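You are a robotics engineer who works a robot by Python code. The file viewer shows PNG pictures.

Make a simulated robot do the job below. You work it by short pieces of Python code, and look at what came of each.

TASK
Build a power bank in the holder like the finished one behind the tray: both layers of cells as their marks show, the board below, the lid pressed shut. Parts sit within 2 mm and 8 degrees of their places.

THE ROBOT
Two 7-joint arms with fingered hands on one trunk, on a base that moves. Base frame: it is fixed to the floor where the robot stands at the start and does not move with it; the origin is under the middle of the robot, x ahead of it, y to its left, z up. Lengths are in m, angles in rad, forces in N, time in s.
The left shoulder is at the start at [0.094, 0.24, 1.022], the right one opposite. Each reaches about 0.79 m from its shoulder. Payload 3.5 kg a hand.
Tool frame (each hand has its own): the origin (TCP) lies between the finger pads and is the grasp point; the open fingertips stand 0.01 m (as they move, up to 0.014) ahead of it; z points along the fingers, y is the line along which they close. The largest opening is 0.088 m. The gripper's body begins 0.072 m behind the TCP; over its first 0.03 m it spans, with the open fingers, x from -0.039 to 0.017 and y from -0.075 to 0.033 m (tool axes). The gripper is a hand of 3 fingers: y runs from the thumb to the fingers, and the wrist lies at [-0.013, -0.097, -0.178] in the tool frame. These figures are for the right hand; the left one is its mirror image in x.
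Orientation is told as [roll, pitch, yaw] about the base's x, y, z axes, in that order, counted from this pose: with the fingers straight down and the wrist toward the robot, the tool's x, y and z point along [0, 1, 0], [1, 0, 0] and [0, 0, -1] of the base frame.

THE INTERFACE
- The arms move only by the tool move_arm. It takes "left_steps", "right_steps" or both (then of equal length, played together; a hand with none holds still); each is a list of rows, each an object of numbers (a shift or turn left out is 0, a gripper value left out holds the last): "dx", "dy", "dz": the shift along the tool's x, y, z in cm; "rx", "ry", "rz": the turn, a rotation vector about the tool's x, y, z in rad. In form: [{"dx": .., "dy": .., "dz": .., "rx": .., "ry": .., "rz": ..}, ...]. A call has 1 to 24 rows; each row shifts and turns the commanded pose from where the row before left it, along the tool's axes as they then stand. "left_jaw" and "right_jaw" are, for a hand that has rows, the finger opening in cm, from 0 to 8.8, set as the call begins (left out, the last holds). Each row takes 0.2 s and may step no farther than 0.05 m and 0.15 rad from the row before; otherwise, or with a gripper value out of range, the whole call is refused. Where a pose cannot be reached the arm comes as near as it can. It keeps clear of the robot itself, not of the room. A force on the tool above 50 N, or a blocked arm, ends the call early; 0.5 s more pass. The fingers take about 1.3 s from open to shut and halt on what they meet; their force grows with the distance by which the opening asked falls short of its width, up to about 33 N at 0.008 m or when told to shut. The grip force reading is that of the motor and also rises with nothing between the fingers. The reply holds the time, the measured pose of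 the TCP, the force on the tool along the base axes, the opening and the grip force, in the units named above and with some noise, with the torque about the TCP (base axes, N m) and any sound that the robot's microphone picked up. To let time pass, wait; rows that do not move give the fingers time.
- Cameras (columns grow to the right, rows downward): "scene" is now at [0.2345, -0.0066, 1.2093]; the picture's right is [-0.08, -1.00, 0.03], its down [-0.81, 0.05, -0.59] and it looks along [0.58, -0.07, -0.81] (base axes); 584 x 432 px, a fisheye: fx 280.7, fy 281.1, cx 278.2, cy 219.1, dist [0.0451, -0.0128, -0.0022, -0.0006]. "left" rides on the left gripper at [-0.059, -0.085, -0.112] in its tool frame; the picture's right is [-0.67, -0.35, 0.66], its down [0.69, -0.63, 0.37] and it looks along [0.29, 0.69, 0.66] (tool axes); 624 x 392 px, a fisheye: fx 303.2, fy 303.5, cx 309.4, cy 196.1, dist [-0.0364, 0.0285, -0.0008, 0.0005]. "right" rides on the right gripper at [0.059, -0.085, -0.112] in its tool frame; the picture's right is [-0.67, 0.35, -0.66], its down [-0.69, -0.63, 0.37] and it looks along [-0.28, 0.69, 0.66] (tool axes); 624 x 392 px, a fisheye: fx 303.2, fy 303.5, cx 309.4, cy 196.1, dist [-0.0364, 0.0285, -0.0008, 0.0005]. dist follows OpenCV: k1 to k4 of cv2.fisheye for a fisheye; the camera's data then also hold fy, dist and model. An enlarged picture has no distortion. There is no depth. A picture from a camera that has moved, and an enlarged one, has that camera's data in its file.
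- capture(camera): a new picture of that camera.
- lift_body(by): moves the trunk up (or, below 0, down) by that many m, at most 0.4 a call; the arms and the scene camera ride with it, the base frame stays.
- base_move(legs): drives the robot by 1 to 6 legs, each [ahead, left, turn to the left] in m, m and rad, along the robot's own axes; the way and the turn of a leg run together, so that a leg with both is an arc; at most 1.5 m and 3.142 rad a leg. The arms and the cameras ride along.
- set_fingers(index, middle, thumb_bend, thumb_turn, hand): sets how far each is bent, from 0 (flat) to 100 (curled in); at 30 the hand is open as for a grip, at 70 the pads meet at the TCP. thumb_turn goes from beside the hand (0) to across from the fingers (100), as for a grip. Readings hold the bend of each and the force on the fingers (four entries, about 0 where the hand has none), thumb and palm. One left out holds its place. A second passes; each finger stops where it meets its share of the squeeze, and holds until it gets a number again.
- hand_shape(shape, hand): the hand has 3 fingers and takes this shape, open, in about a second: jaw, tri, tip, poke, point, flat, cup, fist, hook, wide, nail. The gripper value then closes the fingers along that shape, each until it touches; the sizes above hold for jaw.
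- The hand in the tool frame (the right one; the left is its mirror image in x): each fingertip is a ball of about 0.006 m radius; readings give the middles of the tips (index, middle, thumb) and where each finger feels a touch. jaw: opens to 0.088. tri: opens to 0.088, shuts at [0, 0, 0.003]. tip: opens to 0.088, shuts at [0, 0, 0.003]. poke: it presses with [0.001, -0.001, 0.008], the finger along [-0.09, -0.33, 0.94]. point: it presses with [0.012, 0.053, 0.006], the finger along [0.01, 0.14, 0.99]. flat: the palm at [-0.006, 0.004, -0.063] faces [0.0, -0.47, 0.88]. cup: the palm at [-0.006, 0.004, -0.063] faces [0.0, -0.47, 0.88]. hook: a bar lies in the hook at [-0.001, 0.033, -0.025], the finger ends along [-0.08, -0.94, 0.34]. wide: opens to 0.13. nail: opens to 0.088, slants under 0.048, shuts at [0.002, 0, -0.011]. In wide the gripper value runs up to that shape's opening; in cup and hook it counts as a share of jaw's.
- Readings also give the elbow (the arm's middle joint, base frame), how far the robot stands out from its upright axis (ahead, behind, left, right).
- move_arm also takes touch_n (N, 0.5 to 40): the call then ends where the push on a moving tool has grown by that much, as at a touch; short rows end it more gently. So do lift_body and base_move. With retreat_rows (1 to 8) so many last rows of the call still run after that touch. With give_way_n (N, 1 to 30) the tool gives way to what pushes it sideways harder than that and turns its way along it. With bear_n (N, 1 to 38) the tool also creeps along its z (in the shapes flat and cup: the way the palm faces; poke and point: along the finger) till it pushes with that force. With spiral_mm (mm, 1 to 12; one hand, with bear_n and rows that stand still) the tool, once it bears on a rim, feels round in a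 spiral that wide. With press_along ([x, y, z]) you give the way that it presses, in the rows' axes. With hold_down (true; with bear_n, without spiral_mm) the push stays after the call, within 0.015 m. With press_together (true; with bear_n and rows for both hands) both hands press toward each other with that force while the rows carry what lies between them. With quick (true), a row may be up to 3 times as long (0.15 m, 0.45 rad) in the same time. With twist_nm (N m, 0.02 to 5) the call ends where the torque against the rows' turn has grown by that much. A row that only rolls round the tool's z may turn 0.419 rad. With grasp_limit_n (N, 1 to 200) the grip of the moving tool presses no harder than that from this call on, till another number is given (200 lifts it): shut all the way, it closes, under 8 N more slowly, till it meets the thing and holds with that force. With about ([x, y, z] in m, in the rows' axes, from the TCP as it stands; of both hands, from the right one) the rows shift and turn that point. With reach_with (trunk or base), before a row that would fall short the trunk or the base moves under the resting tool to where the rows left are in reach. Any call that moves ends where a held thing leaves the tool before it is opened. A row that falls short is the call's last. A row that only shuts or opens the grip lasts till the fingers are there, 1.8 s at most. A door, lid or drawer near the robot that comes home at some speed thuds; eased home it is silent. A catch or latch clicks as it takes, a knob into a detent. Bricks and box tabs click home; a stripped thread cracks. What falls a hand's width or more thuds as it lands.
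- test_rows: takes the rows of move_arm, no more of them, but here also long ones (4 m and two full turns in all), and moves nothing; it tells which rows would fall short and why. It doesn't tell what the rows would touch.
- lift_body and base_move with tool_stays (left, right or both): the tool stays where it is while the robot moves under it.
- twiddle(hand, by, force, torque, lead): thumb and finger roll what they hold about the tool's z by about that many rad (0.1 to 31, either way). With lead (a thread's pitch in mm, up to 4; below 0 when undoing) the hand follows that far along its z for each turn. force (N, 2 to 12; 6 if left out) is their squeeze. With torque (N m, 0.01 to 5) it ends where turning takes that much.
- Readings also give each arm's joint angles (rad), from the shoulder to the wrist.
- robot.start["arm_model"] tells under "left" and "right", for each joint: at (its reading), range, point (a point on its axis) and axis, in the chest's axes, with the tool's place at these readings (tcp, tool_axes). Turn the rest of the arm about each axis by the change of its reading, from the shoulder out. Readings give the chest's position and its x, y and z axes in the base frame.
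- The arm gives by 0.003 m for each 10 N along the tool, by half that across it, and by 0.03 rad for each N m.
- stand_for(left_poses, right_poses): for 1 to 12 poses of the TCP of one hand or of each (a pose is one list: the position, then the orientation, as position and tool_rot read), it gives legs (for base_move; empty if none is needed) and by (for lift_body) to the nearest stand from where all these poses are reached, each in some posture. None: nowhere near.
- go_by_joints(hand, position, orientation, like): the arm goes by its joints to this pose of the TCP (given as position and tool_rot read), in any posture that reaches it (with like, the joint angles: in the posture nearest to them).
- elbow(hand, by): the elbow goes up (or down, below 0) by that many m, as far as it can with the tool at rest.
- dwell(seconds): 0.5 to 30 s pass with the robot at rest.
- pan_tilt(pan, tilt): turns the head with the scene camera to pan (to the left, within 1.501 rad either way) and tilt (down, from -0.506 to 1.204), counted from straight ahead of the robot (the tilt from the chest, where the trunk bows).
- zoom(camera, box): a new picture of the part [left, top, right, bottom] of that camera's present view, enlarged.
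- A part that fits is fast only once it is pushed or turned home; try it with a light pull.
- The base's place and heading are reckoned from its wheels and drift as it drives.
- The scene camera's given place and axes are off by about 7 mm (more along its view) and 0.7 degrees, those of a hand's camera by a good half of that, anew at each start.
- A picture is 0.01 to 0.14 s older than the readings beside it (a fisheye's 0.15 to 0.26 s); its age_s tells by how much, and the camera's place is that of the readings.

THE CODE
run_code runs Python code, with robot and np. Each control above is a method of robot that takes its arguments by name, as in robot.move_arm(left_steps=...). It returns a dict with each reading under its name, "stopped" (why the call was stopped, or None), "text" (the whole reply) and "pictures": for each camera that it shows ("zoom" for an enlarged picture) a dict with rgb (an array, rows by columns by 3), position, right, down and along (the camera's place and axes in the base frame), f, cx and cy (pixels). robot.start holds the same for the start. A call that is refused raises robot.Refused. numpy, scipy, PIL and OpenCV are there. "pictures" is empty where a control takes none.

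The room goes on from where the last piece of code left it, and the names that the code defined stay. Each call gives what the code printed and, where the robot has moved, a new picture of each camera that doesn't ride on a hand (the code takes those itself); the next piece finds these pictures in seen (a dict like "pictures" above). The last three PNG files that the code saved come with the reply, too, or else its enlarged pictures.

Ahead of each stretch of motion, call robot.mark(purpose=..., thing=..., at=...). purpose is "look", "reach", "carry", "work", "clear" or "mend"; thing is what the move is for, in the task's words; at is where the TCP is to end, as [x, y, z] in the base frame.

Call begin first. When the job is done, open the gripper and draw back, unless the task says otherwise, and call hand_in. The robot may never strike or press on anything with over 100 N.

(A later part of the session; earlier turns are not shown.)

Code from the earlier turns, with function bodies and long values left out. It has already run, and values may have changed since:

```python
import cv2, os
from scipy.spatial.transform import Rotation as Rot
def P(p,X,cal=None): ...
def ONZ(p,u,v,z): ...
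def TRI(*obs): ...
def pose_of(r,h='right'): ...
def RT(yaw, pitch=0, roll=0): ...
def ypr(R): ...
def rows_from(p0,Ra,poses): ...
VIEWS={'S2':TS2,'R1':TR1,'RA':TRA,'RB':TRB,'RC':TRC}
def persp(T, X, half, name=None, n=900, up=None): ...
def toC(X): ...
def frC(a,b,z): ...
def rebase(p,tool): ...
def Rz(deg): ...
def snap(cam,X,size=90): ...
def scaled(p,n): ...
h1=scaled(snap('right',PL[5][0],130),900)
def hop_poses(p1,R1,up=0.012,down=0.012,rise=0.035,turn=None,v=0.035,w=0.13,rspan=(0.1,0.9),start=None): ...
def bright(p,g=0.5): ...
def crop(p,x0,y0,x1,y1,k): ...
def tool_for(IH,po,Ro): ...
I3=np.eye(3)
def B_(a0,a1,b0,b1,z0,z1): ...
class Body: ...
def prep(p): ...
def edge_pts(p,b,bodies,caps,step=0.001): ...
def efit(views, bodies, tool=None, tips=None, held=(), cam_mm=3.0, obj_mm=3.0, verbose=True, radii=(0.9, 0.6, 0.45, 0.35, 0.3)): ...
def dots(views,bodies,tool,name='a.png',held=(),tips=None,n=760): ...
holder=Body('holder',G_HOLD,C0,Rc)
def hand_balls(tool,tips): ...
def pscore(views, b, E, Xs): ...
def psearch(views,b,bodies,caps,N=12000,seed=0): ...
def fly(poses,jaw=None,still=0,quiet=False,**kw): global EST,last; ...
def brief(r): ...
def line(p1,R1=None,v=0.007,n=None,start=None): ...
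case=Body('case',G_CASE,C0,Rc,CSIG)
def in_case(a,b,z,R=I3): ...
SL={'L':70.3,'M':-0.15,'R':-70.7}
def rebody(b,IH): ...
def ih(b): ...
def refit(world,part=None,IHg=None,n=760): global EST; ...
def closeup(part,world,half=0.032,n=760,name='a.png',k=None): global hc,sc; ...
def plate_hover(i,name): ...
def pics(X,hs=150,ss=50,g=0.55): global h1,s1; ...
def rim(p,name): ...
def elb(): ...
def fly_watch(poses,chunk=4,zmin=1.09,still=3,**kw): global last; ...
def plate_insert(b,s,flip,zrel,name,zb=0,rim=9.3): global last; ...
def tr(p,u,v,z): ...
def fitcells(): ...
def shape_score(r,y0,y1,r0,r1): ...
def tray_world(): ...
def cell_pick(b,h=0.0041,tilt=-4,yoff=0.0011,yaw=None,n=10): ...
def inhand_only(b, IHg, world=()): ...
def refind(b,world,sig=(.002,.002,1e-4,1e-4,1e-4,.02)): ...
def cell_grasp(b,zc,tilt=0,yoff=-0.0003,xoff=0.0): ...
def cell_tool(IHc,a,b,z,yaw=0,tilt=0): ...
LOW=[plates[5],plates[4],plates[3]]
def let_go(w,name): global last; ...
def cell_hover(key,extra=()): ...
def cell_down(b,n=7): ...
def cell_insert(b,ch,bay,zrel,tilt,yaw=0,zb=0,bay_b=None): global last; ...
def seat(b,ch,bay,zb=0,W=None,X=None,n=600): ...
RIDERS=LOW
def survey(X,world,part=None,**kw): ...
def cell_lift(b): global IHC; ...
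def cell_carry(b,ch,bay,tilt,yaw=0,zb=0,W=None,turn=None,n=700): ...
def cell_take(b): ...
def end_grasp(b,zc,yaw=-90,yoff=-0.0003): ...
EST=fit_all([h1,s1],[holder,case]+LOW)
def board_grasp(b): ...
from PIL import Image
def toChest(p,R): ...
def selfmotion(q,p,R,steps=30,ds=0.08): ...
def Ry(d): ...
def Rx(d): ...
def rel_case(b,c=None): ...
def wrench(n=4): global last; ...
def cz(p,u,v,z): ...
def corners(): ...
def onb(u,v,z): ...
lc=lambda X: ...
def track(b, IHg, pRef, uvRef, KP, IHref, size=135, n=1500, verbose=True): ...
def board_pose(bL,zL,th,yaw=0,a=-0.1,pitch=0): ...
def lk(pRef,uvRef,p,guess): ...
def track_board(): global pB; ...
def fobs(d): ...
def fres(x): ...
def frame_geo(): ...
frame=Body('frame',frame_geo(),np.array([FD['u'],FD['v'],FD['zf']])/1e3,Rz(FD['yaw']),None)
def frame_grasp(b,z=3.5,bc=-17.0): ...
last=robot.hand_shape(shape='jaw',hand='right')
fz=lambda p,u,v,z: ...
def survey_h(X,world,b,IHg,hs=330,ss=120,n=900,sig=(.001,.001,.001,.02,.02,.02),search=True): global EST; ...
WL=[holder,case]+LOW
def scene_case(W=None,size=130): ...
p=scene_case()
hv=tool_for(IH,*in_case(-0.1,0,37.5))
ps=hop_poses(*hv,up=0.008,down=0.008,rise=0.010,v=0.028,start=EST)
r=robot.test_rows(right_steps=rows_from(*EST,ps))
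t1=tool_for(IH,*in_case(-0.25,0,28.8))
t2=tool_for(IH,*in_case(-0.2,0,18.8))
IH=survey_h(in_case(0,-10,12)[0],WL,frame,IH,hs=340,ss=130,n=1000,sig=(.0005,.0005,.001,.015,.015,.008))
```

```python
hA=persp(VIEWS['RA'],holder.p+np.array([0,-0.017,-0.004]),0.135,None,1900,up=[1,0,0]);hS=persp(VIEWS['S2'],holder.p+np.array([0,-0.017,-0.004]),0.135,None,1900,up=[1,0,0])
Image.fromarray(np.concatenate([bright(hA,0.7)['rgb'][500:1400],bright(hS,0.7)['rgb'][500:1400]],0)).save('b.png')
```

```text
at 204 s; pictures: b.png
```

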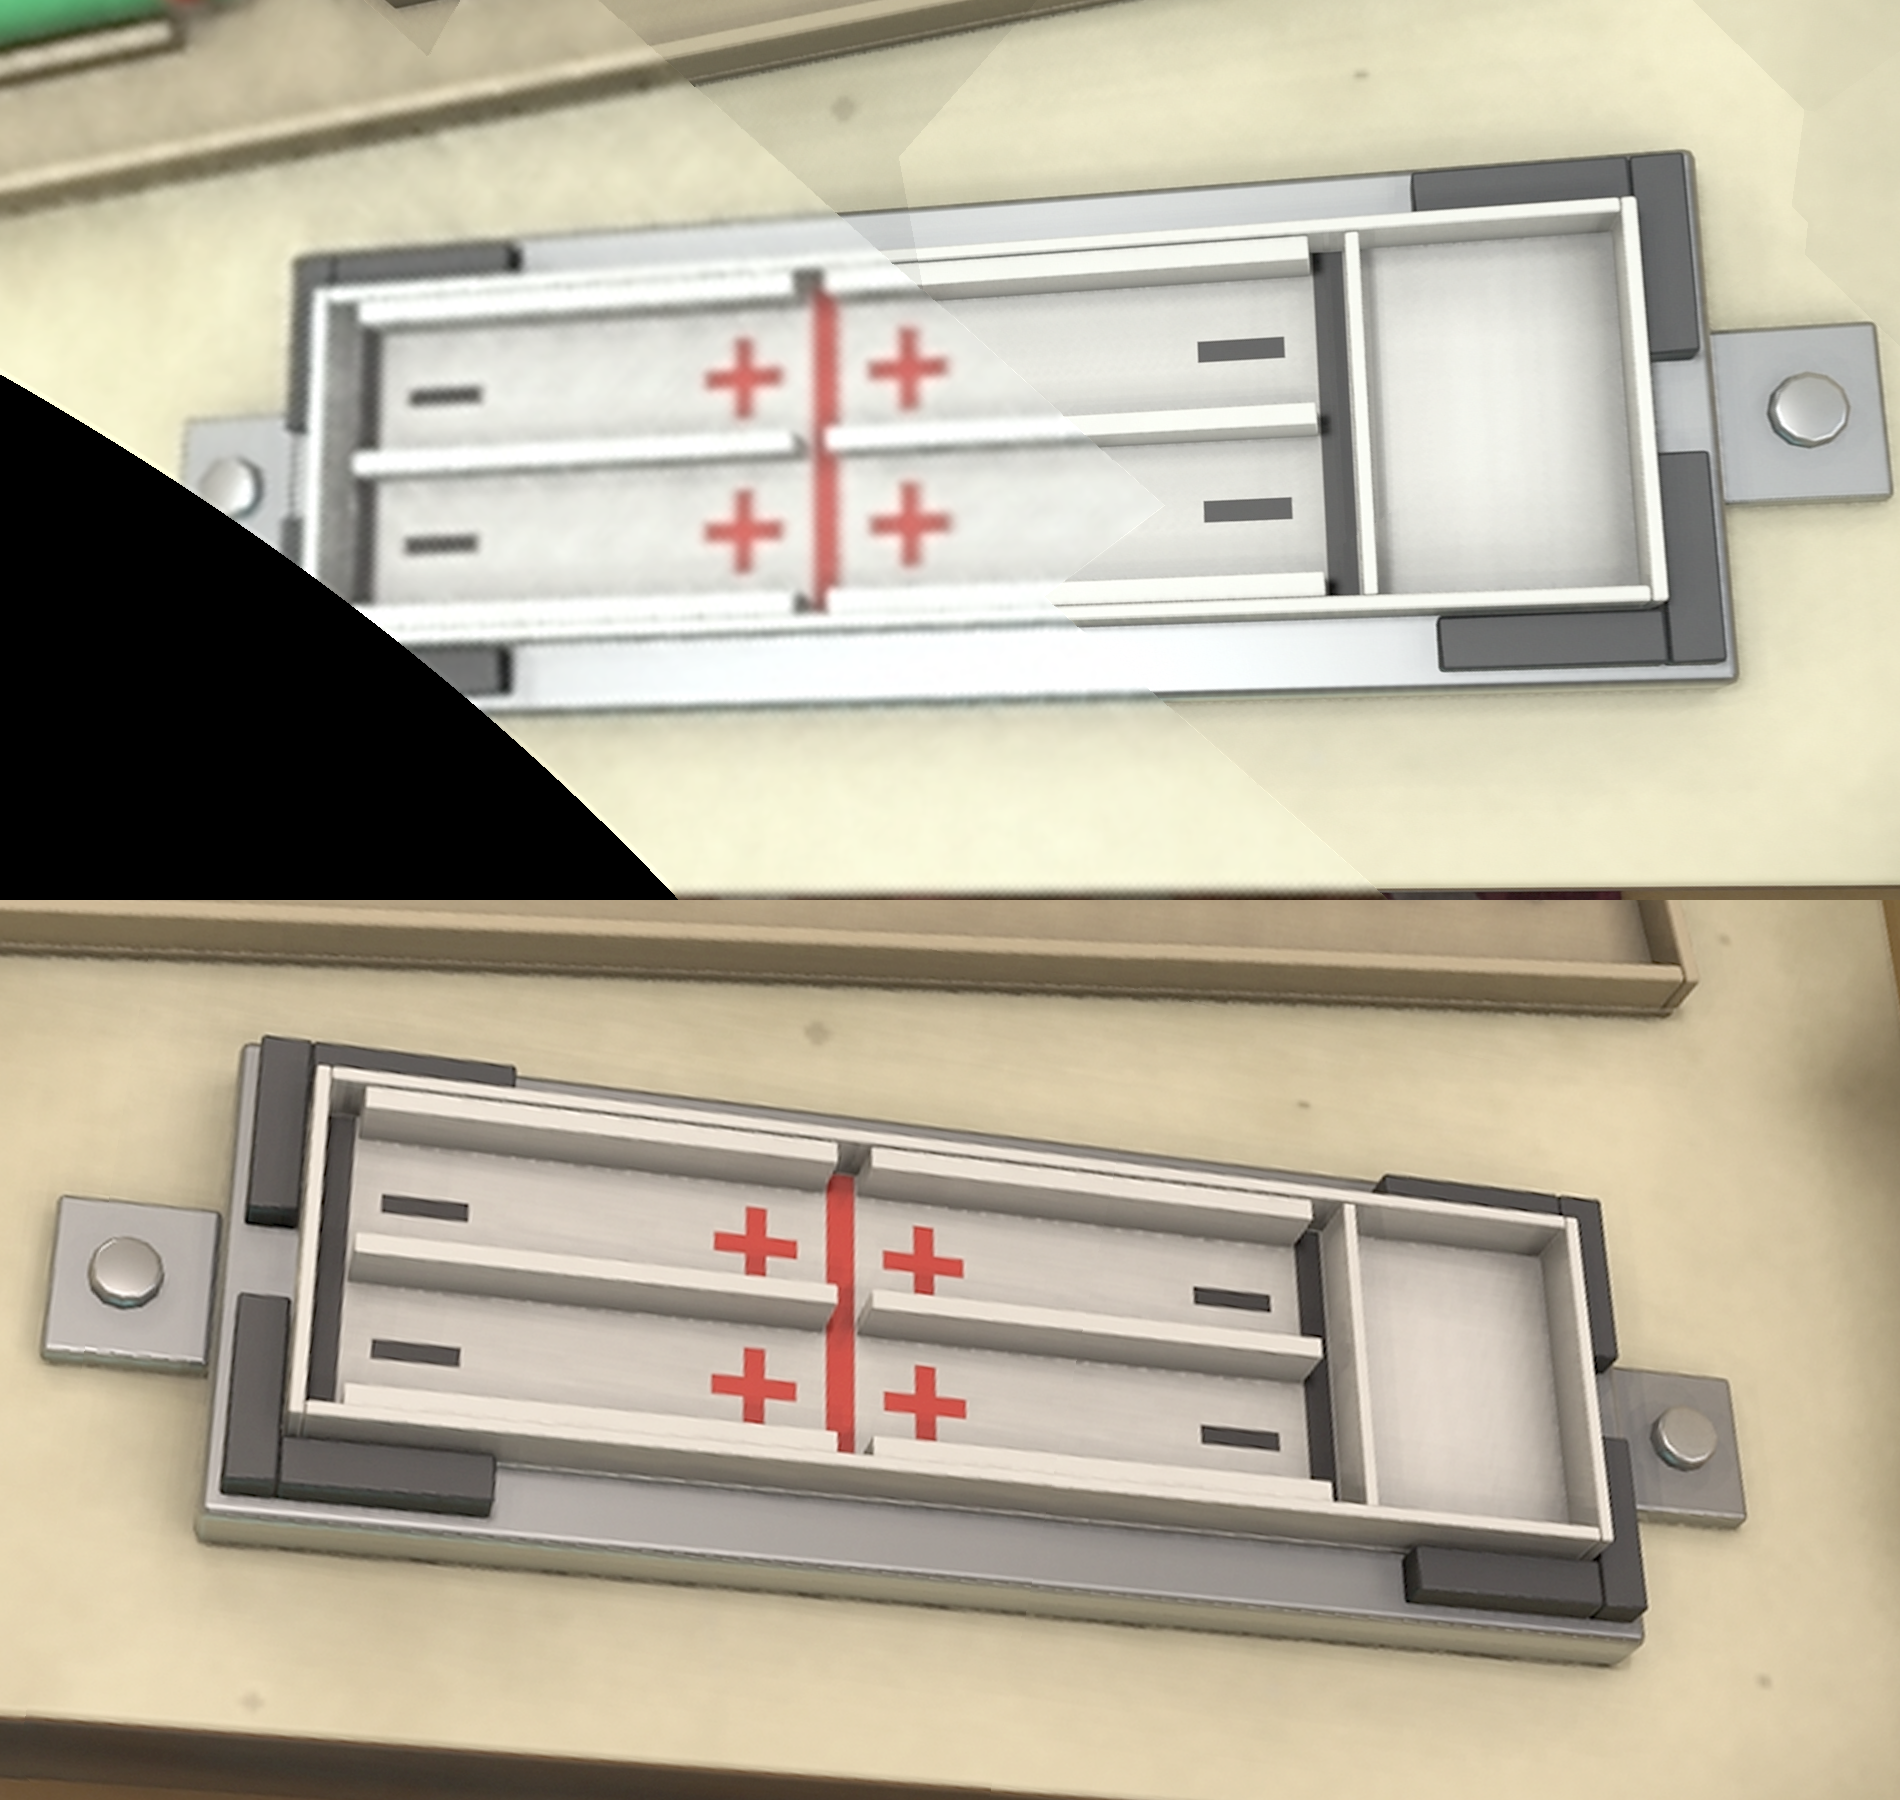

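```python
hz=lambda p,u,v,z:(holder.R.T@(ONZ(p,u,v,holder.p[2]+z/1e3)-holder.p)*1e3).round(2)
for (u,v,z) in((194,1540,-12.4),(1622,1666,-12.4),(197,1515,-2),(1646,1638,-2),(241,1044,-2),(900,1604,-12.4)): print(hz(hS,u,v-400,z))
print(hz(hA,1693,650,-2),hz(hA,1739,1180,-2))
for z in(-9,-8,-7):print(z,[tuple(hz(hS,u,v-400,z)[:2]) for u,v in((60,1195),(221,1212),(41,1354),(206,1370),(1731,1377),(1747,1518))],hz(hA,1875,822,z),hz(hA,1893,996,z))
print('tab bottom',hz(hS,41,1363-400,-12.4),hz(hS,1738,1529-400,-12.4))
print((holder.R.T@(TRI((hS,1731,977),(hA,1875,822))-holder.p)*1e3))
```

```text
[-36.07  84.74 -12.4 ]
[ -36.06 -120.7   -12.4 ]
[-36.99  84.9   -2.  ]
[ -35.83 -119.62   -2.  ]
[34.66 85.08 -2.  ]
[-36.32 -11.5  -12.4 ]
[  35.21 -119.77   -2.  ] [ -35.68 -119.75   -2.  ]
-9 [(np.float64(11.53), np.float64(106.97)), (np.float64(11.66), np.float64(85.43)), (np.float64(-12.74), np.float64(106.92)), (np.float64(-12.66), np.float64(85.39)), (np.float64(12.15), np.float64(-142.88)), (np.float64(-11.63), np.float64(-142.4))] [  11.71 -142.11   -9.  ] [ -11.81 -142.12   -9.  ]
-8 [(np.float64(10.98), np.float64(106.94)), (np.float64(11.12), np.float64(85.45)), (np.float64(-13.23), np.float64(106.89)), (np.float64(-13.15), np.float64(85.41)), (np.float64(11.6), np.float64(-142.31)), (np.float64(-12.12), np.float64(-141.82))] [  11.48 -141.84   -8.  ] [ -11.95 -141.86   -8.  ]
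-7 [(np.float64(10.43), np.float64(106.91)), (np.float64(10.57), np.float64(85.47)), (np.float64(-13.72), np.float64(106.85)), (np.float64(-13.64), np.float64(85.43)), (np.float64(11.05), np.float64(-141.73)), (np.float64(-12.61), np.float64(-141.25))] [  11.26 -141.58   -7.  ] [ -12.09 -141.59   -7.  ]
tab bottom [-12.41 106.88 -12.4 ] [ -11.96 -142.58  -12.4 ]
Traceback (most recent call last):
  File "code155", line 6, in <module>
    print((holder.R.T@(TRI((hS,1731,977),(hA,1875,822))-holder.p)*1e3))
                       ~~~~~~~~~~~~~~~~~~~~~~~~~~~~~~~~^~~~~~~~~
ValueError: setting an array element with a sequence. The requested array has an inhomogeneous shape after 1 dimensions. The detected shape was (2,) + inhomogeneous part.
at 204 s; pictures: none, as the robot has not moved
```

```python
base=Body('base',[B_(-35.9,35.5,-119.9,84.9,-12.4,-2),B_(-12.2,11.7,84.9,106.9,-12.4,-8.9),B_(-12.0,11.8,-142.1,-119.9,-12.4,-8.9)],holder.p,holder.R,None)
WL=[holder,base,case]+LOW
def cam6(p,world,occl,tips,sig=(.0015,.0015,.0015,.008,.008,.008),N=8000):
    # 6-dof search of the hand camera against the fixed bodies; turns are about the TCP
    tool=p['tool'];p.pop('adj',None);prep(p);caps=hand_balls(tool,tips);Xs=[];Ns=[]
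    for b in world:
        if not b.use: continue
        Xl,uv,nr,sc=edge_pts(p,b,world+occl,caps,0.0012)
        if len(Xl): Xs.append(Xl@b.R.T+b.p-tool[0]);Ns.append(nr)
    X=np.concatenate(Xs);nr=np.concatenate(Ns);g=Body('w',[],tool[0],I3,list(sig));E=[(X,None,nr,None)];best=None
    for seed in range(2):
        rg=np.random.default_rng(seed);sg=np.array(sig)*0.8;Y=rg.normal(size=(N,6))*sg;Y[0]=0;s=pscore([p],g,E,Y)
        for k,f in enumerate((0.35,0.25,0.18,0.12,0.08,0.05,0.03)):
            keep=np.argsort(-s)[:(300,150,80,40,20,10,5)[k]];Z_=np.repeat(Y[keep],4000//len(keep),0);Y=np.r_[Y[keep],Z_+rg.normal(size=Z_.shape)*sg*f];s=pscore([p],g,E,Y)
        k=s.argmax()
        if best is None or s[k]>best[1]: best=(Y[k],s[k])
    x=best[0];dR=Rot.from_rotvec(x[3:]).as_matrix();print('cam6',(x*1e3).round(1),round(float(best[1]),2))
    return tool[0]-dR.T@x[:3],dR.T@tool[1]
def survey_h(X,world,b,IHg,hs=330,ss=120,n=900,sig=(.001,.001,.001,.02,.02,.02),search=True):
    global EST
    p0,R0_=case.p.copy(),case.R.copy()
    V=pics(X,hs,ss,0.55);EST=h1['tool'];rebody(b,IHg);tips=last['right_fingertips']
    b.use=False;b.sig=None
    EST=cam6(h1,world,[b],tips);rebase(h1,EST);rebody(b,IHg)
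    EST=efit(V,world+[b],tips=tips,cam_mm=0.3,verbose=False,radii=(0.5,0.4,0.3));rebody(b,IHg);rebase(h1,EST)
    b.use=True;b.sig=list(sig)
    if search:
        res=[psearch(V,b,world+[b],hand_balls(EST,tips),5000,seed=k) for k in range(2)];x,s=max(res,key=lambda t:t[1]);print('   scores',[round(float(t[1]),2) for t in res])
        b.p=b.p+x[:3];b.R=Rot.from_rotvec(x[3:]).as_matrix()@b.R
    EST=efit(V,world+[b],tips=tips,held=[b],cam_mm=0.3,obj_mm=0.3,radii=(0.5,0.4,0.3,0.25,0.25))
    dR=case.R@R0_.T
    for r_ in RIDERS:
        if r_.sig is None: r_.p,r_.R=case.p+dR@(r_.p-p0),dR@r_.R
    dots(V,world+[b],EST,'a.png',held=[b],n=n);i_=ih(b)
    print('   in hand',(i_[0]*1e3).round(2),'turn vs guess',np.degrees(Rot.from_matrix(i_[1]@IHg[1].T).as_rotvec()).round(2),'true-read',((EST[0]-pose_of(last)[0])*1e3).round(1))
    return i_
def set_case(a,b_,yaw):
    p0,R0_=case.p.copy(),case.R.copy();case.p=frC(a/1e3,b_/1e3,case.p[2]) if False else holder.p+holder.R@np.array([a,b_,0])/1e3;case.R=holder.R@Rz(yaw);dR=case.R@R0_.T
    for r_ in RIDERS:
        if r_.sig is None: r_.p,r_.R=case.p+dR@(r_.p-p0),dR@r_.R
print(toC(holder.p),toC(case.p))
set_case(-0.2,0.15,0.1);case.p[2]=0.81245
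EST=(np.array([-0.0078,0.001,0.849]),RT(0.18,-0.2,1.0))
IH=survey_h(in_case(0,-10,12)[0],WL,frame,IH,hs=340,ss=130,n=1000,sig=(.0005,.0005,.0007,.01,.01,.008));rel_case(frame)
```

```text
[0.     0.     0.8124] [0.0002 0.0003 0.8125]
cam6 [ 1.5  0.5  0.1 -6.   5.2 -4. ] 2.2
   scores [2.09, 2.09]
tool off [ 0.3 -0.2 -0.2  3.2  9.2  1.2] true [ -8.8   1.1 849.1] [ 0.49 -0.45  1.56]
   [('right', 'holder', 305, 314, 0.21), ('right', 'base', 464, 533, 0.24), ('right', 'case', 290, 316, 0.08), ('right', 'frame', 2351, 2501, 0.13), ('scene', 'holder', 302, 399, 0.17), ('scene', 'base', 481, 626, 0.11), ('scene', 'case', 419, 554, 0.1), ('scene', 'frame', 1958, 2384, 0.13)]
   case [ -0.32   0.26 812.45] rpy [-0.    0.    0.06] sd [0.02 0.09 0.01] [0.   0.   0.03]
   frame [ -0.53   0.39 842.25] rpy [0.34 0.07 0.2 ] sd [0.02 0.02 0.04] [0.03 0.05 0.02]
   in hand [18.21 -1.1   7.32] turn vs guess [ 0.11  0.07 -0.05] true-read [-1.5 -0.3 -1.8]
   frame in case [-0.22  0.14 29.8 ] rpy [0.34 0.07 0.14]
at 204 s; pictures: a.png
```

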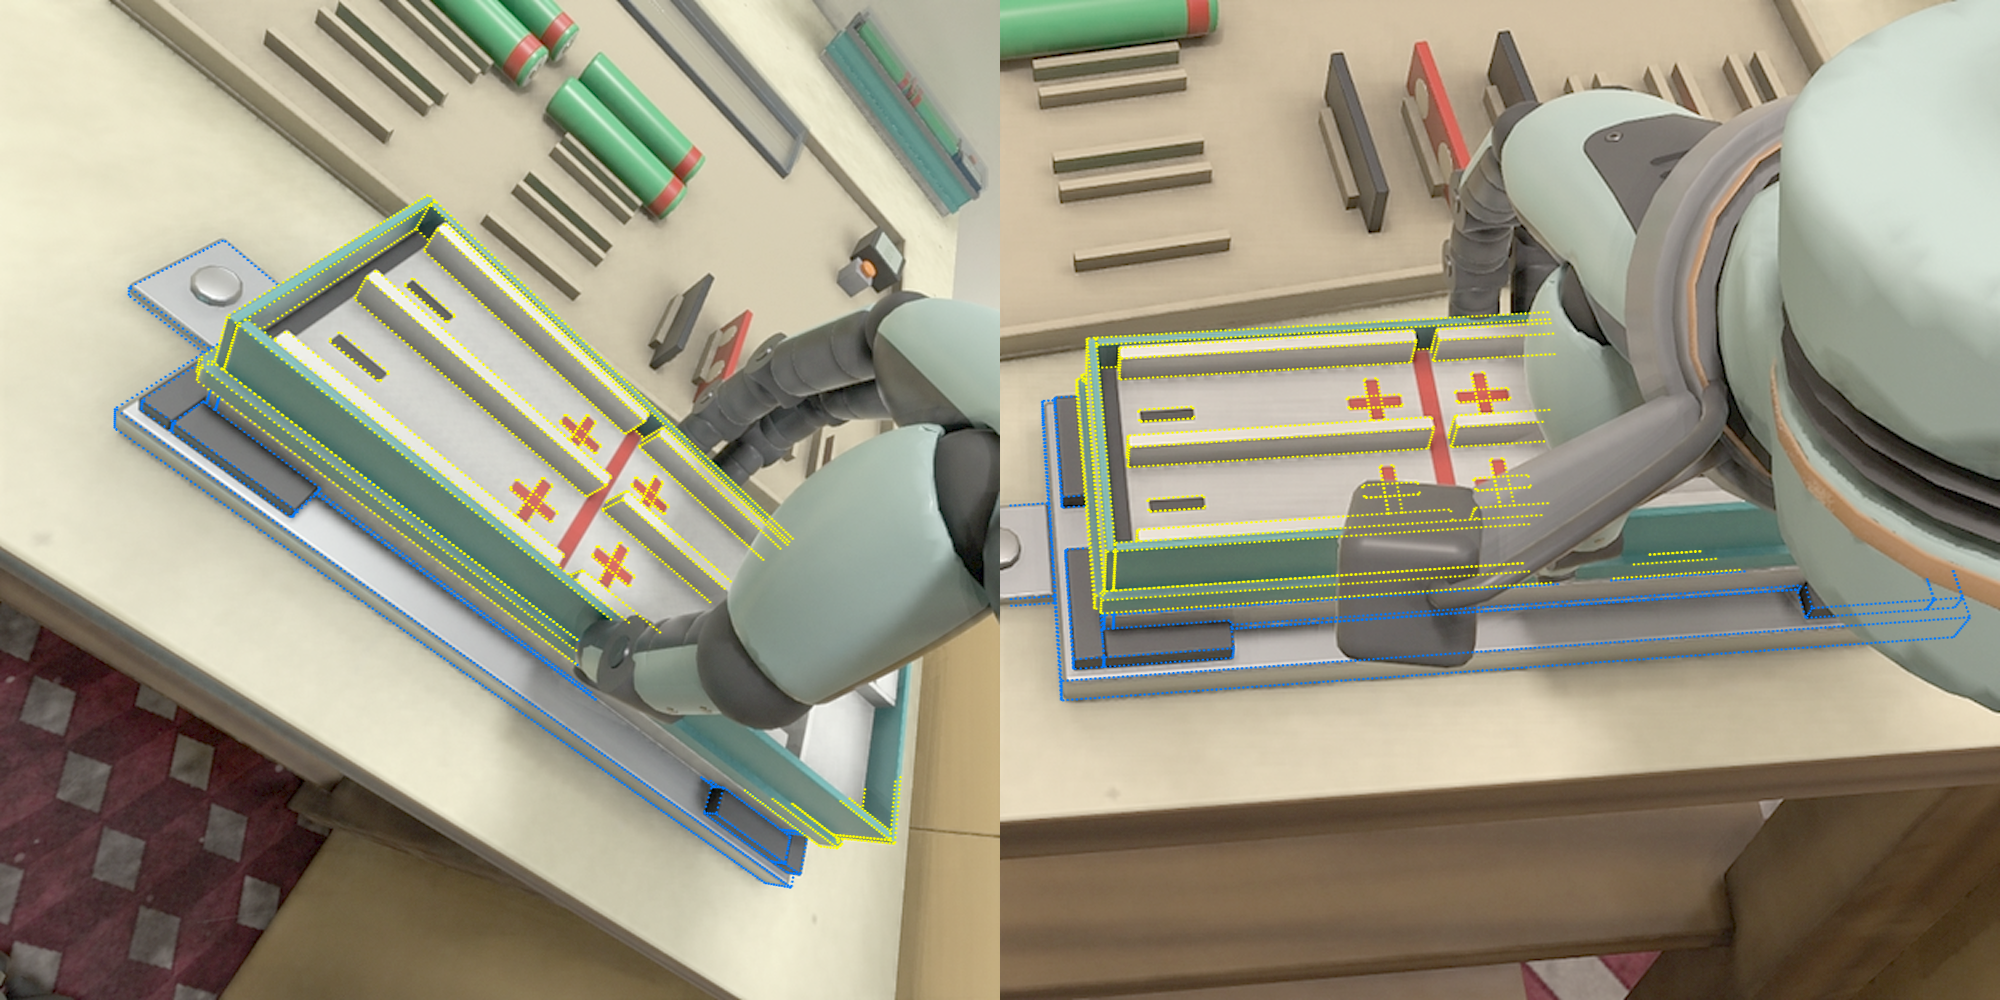

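```python
pC=p;print(pC['cam'],pC['rgb'].shape,'adj' in pC)
ims=[];CR3={}
for s in 'LMR':
    c_=P(pC,in_case(0,SL[s],14)[0]);x0,y0=int(c_[0]-90),int(c_[1]-170)
    q=crop({k:v for k,v in pC.items() if k not in('gx','gy')},x0,y0,x0+180,y0+340,3.6);CR3[s]=q;im=q['rgb'].copy()
    for a in(-24.3,24.1):
        for z in (9.3,17.7):
            for db in(-1.5,1.5):
                qq=P(q,in_case(a,SL[s]+db,z)[0]);cv2.circle(im,(int(qq[0]),int(qq[1])),3,(255,255,0) if z>10 else (0,128,255),-1)
    ims.append(im[:1224,:648])
Image.fromarray(np.concatenate(ims,1)).save('b.png')
```

```text
scene (1500, 1500, 3) True
at 204 s; pictures: b.png
```

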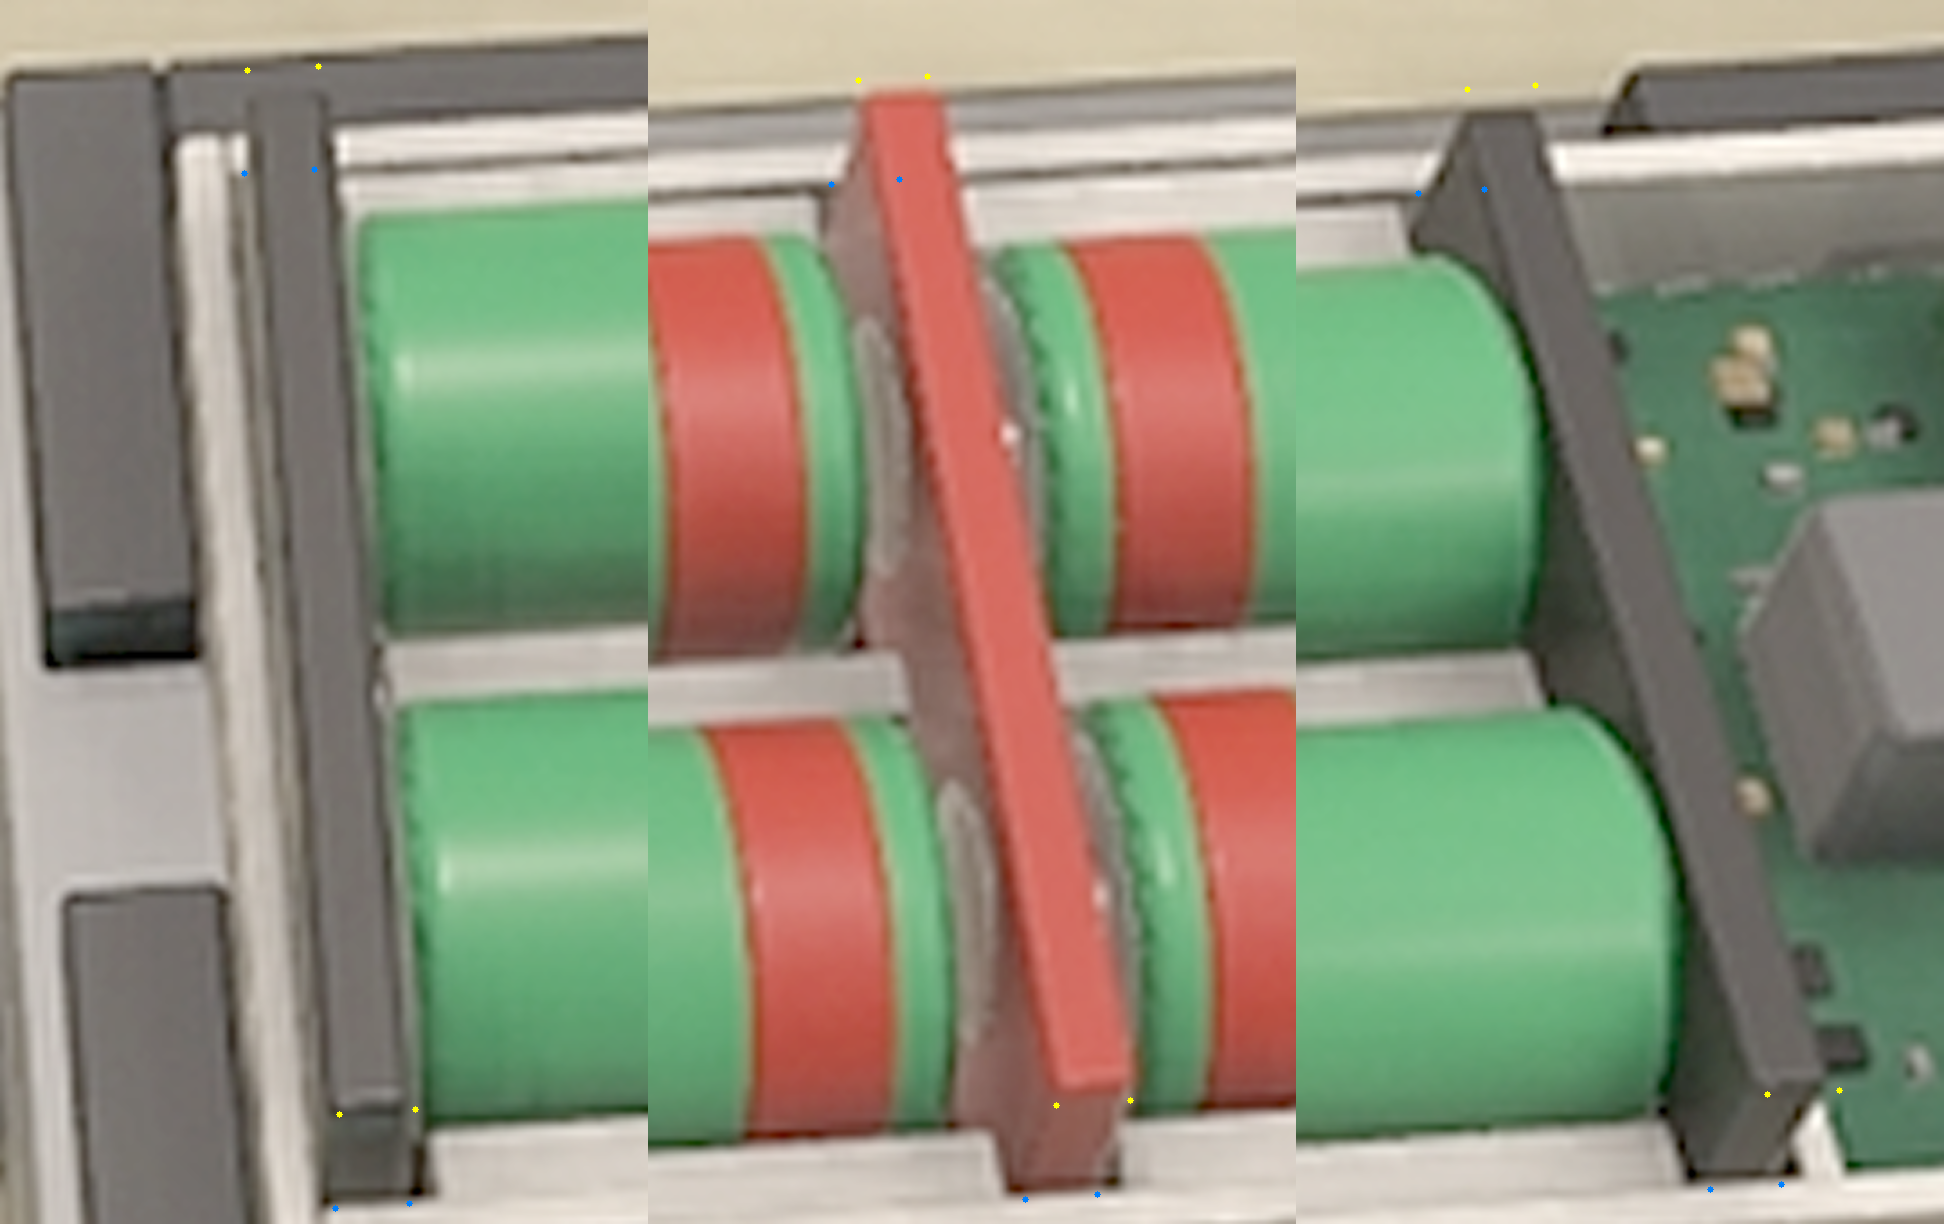

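```python
def bear(n,rows=6,steps=None,**kw):
    global last,EST
    before=pose_of(last);E0=EST
    last=robot.move_arm(right_steps=(steps or [])+[dict(dx=0.)]*rows,bear_n=n,**kw);now=pose_of(last)
    EST=(E0[0]+now[0]-before[0],E0[1]);brief(last)
bear(2,6)
IH=survey_h(in_case(0,-10,12)[0],WL,frame,IH,hs=340,ss=130,n=1000,sig=(.0005,.0005,.001,.015,.015,.008));rel_case(frame)
```

```text
t 205.3 read [ -7.7   1.8 846.9] [ 0.5 -0.2  1.4] est [ -9.3   1.5 845.1] F [ 0.5  0.5 -0.5] w 0.0429 g 17.8 ff [13.0, 5.3, 0.1, 0.0, 18.0, 0.0] 
   > right_mean force: [-0.12, -0.03, -0.17]
   > right_touch: [[0.0048, 0.026, 0.0028], [-0.0091, 0.026, 0.0036], [0.0009, -0.0261, 0.0019]]
   > stops so far: 1
cam6 [ 0.7  1.4 -1.6  0.2  0.9  0.8] 2.12
   scores [2.07, 2.07]
tool off [ 0.2 -0.1 -0.1  1.1  6.8  1. ] true [ -9.    0.9 847. ] [ 0.5  -0.47  1.53]
   [('right', 'holder', 276, 285, 0.31), ('right', 'base', 460, 527, 0.27), ('right', 'case', 355, 381, 0.11), ('right', 'frame', 2395, 2522, 0.12), ('scene', 'holder', 302, 386, 0.21), ('scene', 'base', 476, 624, 0.11), ('scene', 'case', 427, 539, 0.13), ('scene', 'frame', 2000, 2404, 0.13)]
   case [ -0.26   0.41 812.45] rpy [0.   0.   0.02] sd [0.02 0.07 0.01] [0.   0.   0.03]
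   frame [ -0.28   0.67 840.49] rpy [ 1.88  0.06 -0.86] sd [0.02 0.02 0.04] [0.03 0.05 0.02]
   in hand [18.65 -0.66  6.96] turn vs guess [-0.03  1.57  1.09] true-read [-1.2 -0.8  0.1]
   frame in case [-0.02  0.26 28.04] rpy [ 1.88  0.06 -0.88]
at 205 s; pictures: scene, a.png
```

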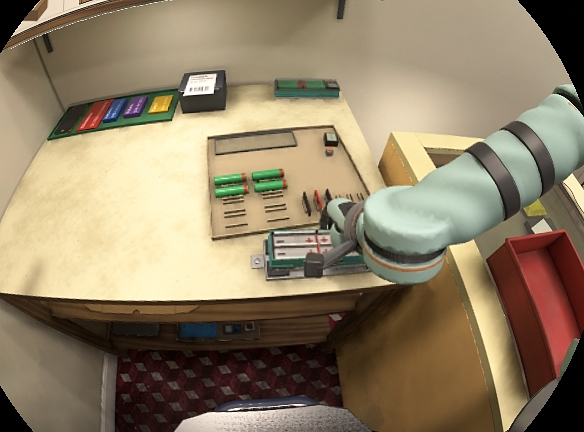

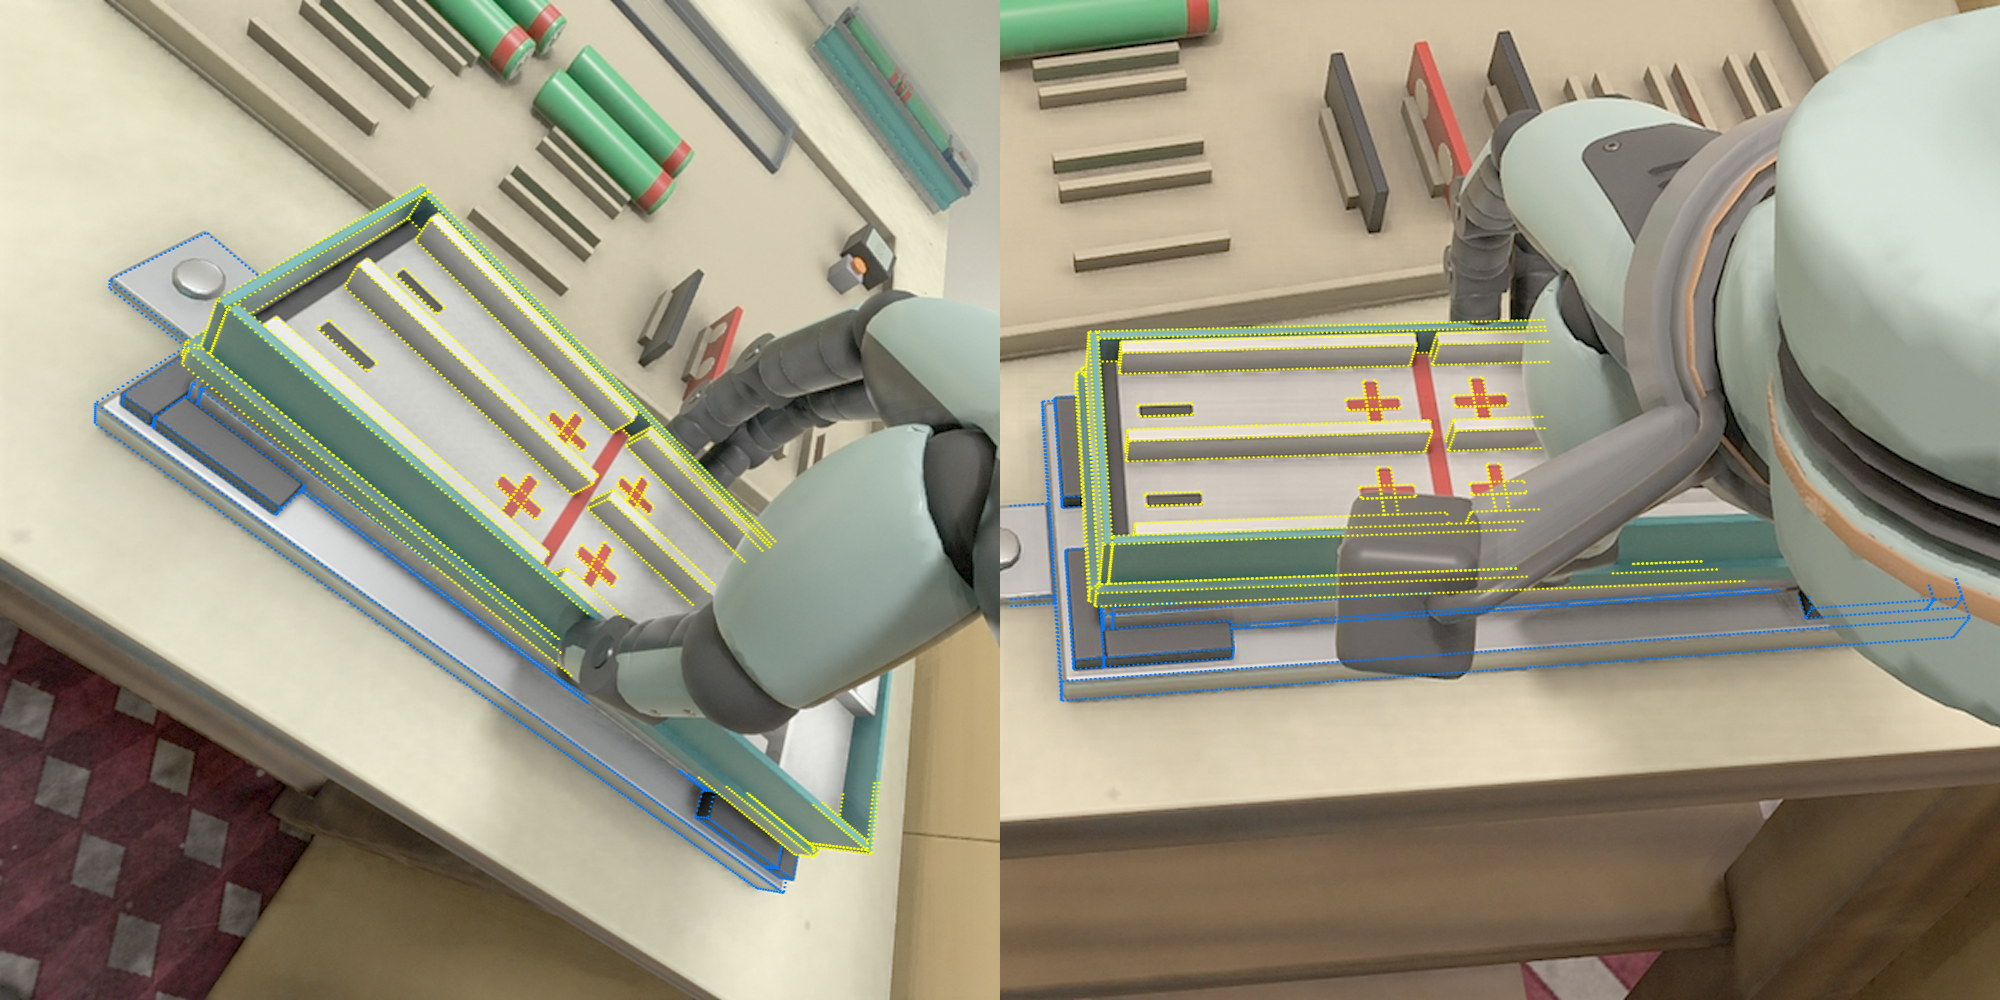

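```python
t1=tool_for(IH,*in_case(-0.3,0.35,28.0,Rz(0.1)@Rx(1.5)))
print((t1[0]-EST[0])*1e3,ypr(t1[1]))
fly(line(*t1,n=3),still=3)
IH=survey_h(in_case(0,-10,12)[0],WL,frame,IH,hs=340,ss=130,n=1000,sig=(.0005,.0005,.001,.02,.015,.012));rel_case(frame)
```

```text
[0.0326 0.146  0.0834] [ 1.4855 -0.521   1.1433]
t 206.6 read [ -7.4   2.  846.7] [1.4 0.1 1.4] est [ -9.    1.1 847. ] F [ 1.  -0.5  0.1] w 0.0428 g 18.1 ff [12.3, 5.4, 0.1, 0.0, 17.6, 0.0] 
   > right_mean force: [-0.02, 0.06, -0.46]
   > right_touch: [[0.0048, 0.0255, 0.0035], [-0.0089, 0.0264, 0.0025], [-0.0002, -0.0258, 0.0019]]
   > stops so far: 1
cam6 [ 0.7  1.1 -0.4 -4.4 -5.   3.2] 2.2
   scores [2.12, 2.12]
tool off [ 0.2 -0.1 -0.1  1.3  7.2  0.9] true [ -8.6   1.1 846.5] [ 1.36 -0.31  1.43]
   [('right', 'holder', 301, 312, 0.21), ('right', 'base', 459, 527, 0.24), ('right', 'case', 353, 380, 0.05), ('right', 'frame', 2384, 2518, 0.14), ('scene', 'holder', 301, 390, 0.17), ('scene', 'base', 460, 625, 0.1), ('scene', 'case', 412, 500, 0.1), ('scene', 'frame', 2007, 2406, 0.13)]
   case [ -0.32   0.33 812.45] rpy [-0.    0.    0.06] sd [0.02 0.06 0.01] [0.   0.   0.02]
   frame [ -0.37   0.52 840.1 ] rpy [1.92 0.54 0.27] sd [0.02 0.02 0.04] [0.03 0.05 0.02]
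   in hand [18.37 -0.84  6.8 ] turn vs guess [ 0.33  0.13 -0.27] true-read [-1.3 -0.9 -0.2]
   frame in case [-0.05  0.19 27.65] rpy [1.92 0.54 0.21]
at 207 s; pictures: scene, a.png
```

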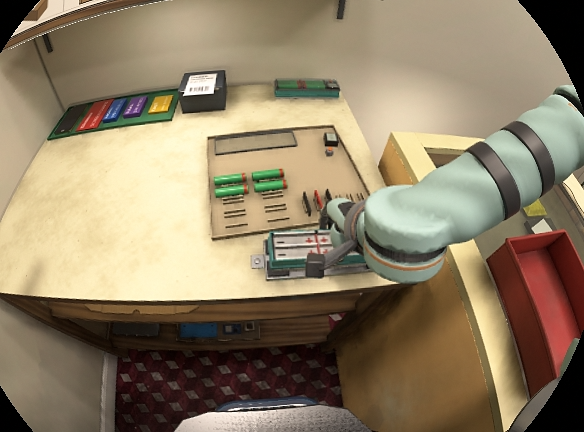

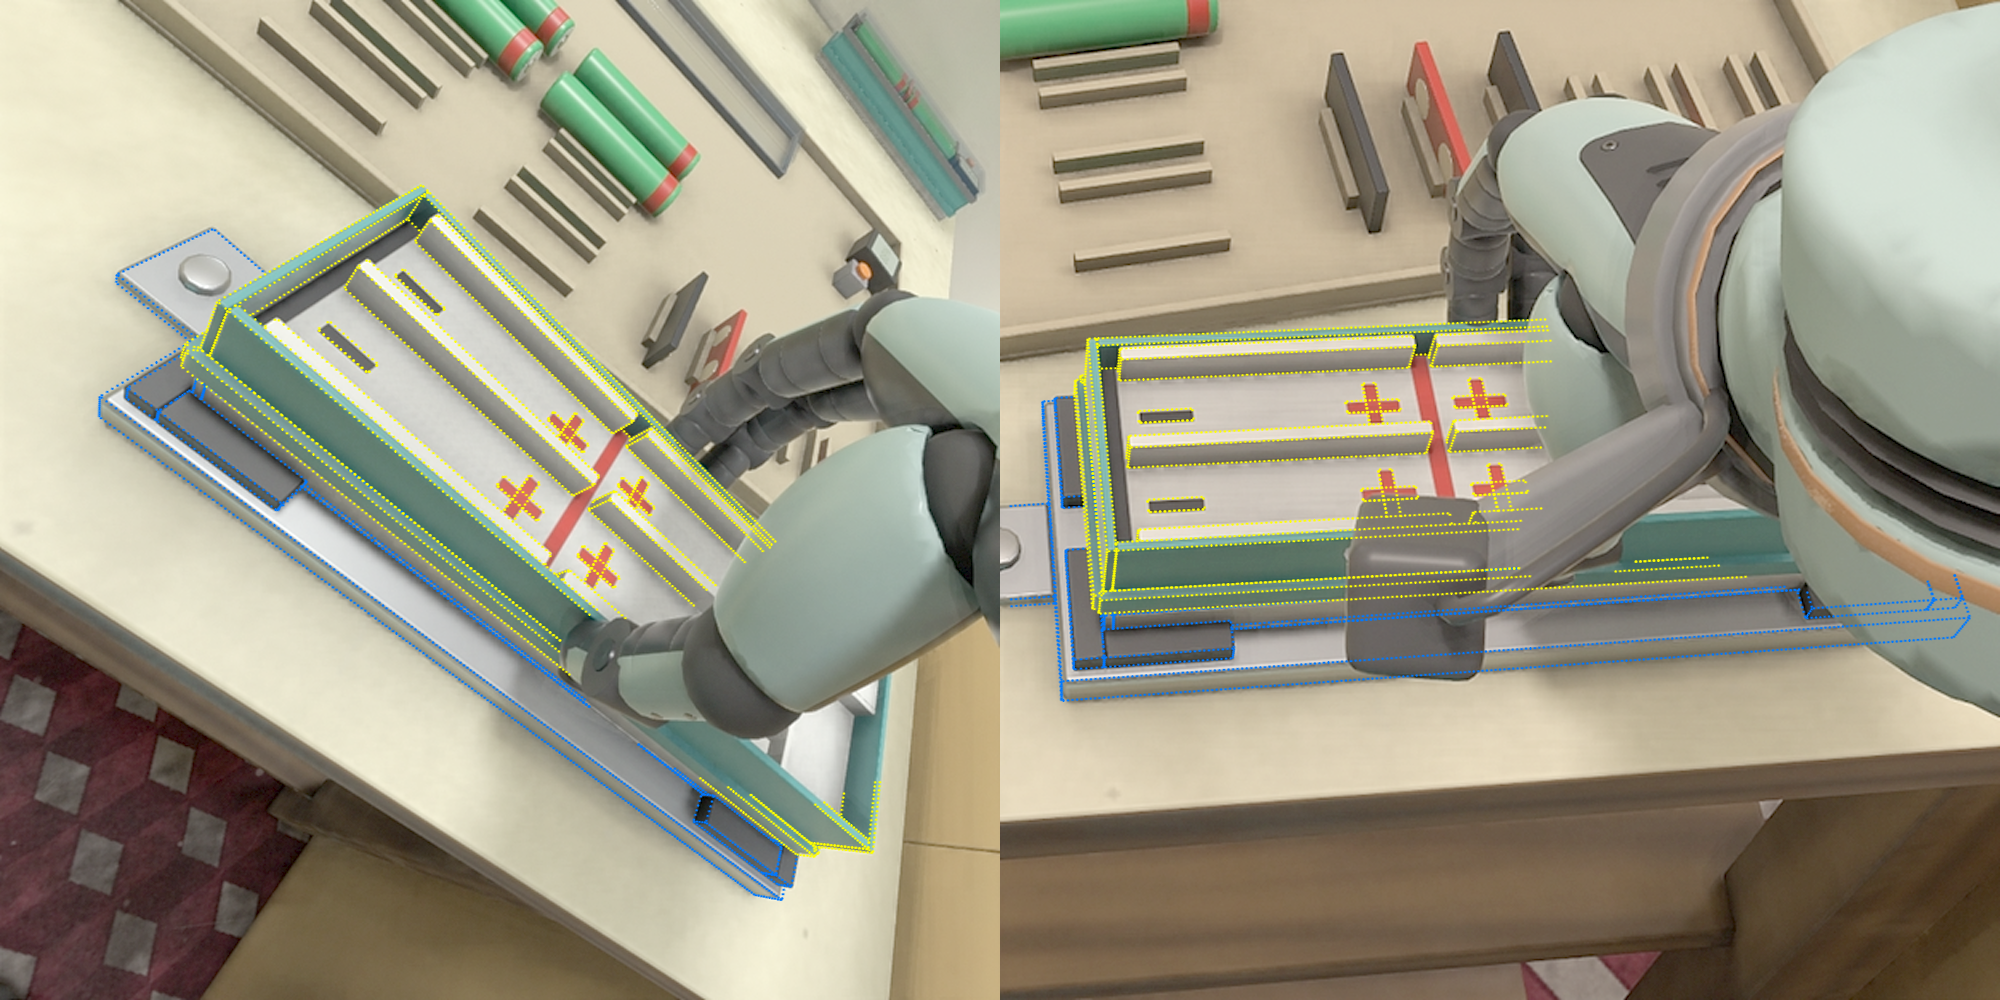

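```python
def frame_pose(a,b_,zl,zr,yaw=0,pitch=0):
    # zl, zr: the floor's height at b=+75 and b=-110; a, b_: place of the skirt's lower edge
    th=np.degrees(np.arctan2(zl-zr,185));R=Rz(yaw)@Ry(pitch)@Rx(th);z=zr+(zl-zr)*110/185
    c=np.array([a,b_,0])-R@np.array([0,0,-13.5]);c[2]=z;return in_case(*c,R)
def frame_ends(b=None):
    b=frame if b is None else b
    for k in((0,75,-14.7),(0,0,-14.7),(0,-110,-14.7)): print('   ',k,(case.R.T@(b.p+b.R@np.array(k)/1e3-case.p)*1e3-np.array([0,k[1],0])).round(2))
frame_ends()
t1=tool_for(IH,*frame_pose(-0.25,0.45,27.2,24.8,0.1,0.2));print((t1[0]-EST[0])*1e3,ypr(t1[1]))
fly(line(*t1,n=4),still=3,touch_n=2.5)
IH=survey_h(in_case(0,-10,12)[0],WL,frame,IH,hs=340,ss=130,n=1000,sig=(.0005,.0005,.001,.02,.015,.012));rel_case(frame);frame_ends()
```

```text
(0, 75, -14.7) [-0.44  0.64 15.47]
    (0, 0, -14.7) [-0.19  0.68 12.96]
    (0, -110, -14.7) [0.17 0.74 9.28]
[-0.2253  0.2167 -1.0398] [ 1.2705 -0.6436  0.2557]
t 208.2 read [ -8.2   3.1 846.2] [ 1.3 -0.2  0.2] est [ -8.8   1.3 845.4] F [-0.5 -0.6 -0.1] w 0.0426 g 18.3 ff [12.0, 5.1, 0.0, 0.1, 17.0, 0.0] 
   > right_mean force: [0.64, -0.78, 0.48]
   > right_touch: [[0.0057, 0.0259, 0.0036], [-0.0086, 0.0265, 0.0037], [-0.0003, -0.0266, 0.0018]]
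   > stops so far: 1
cam6 [ 0.7  1.4 -0.6  3.   3.5  2.4] 2.2
   scores [2.08, 2.08]
tool off [ 0.3 -0.3 -0.1  3.7 10.1  1.6] true [ -8.8   1.2 845.7] [ 1.27 -0.56  0.38]
   [('right', 'holder', 300, 312, 0.19), ('right', 'base', 457, 536, 0.22), ('right', 'case', 324, 343, 0.05), ('right', 'frame', 2386, 2516, 0.13), ('scene', 'holder', 296, 388, 0.17), ('scene', 'base', 457, 629, 0.11), ('scene', 'case', 335, 423, 0.11), ('scene', 'frame', 1982, 2366, 0.13)]
   case [ -0.27   0.33 812.45] rpy [-0.    0.    0.11] sd [0.02 0.1  0.01] [0.   0.   0.03]
   frame [ -0.69   0.03 839.65] rpy [2.38 0.35 0.36] sd [0.02 0.02 0.04] [0.04 0.05 0.02]
   in hand [17.95 -1.04  6.13] turn vs guess [ 0.06  1.52 -0.17] true-read [-0.6 -1.9 -0.5]
   frame in case [-0.41 -0.3  27.2 ] rpy [2.38 0.35 0.24]
    (0, 75, -14.7) [-0.8   0.25 15.63]
    (0, 0, -14.7) [-0.51  0.31 12.51]
    (0, -110, -14.7) [-0.07  0.41  7.94]
at 208 s; pictures: scene, a.png
```

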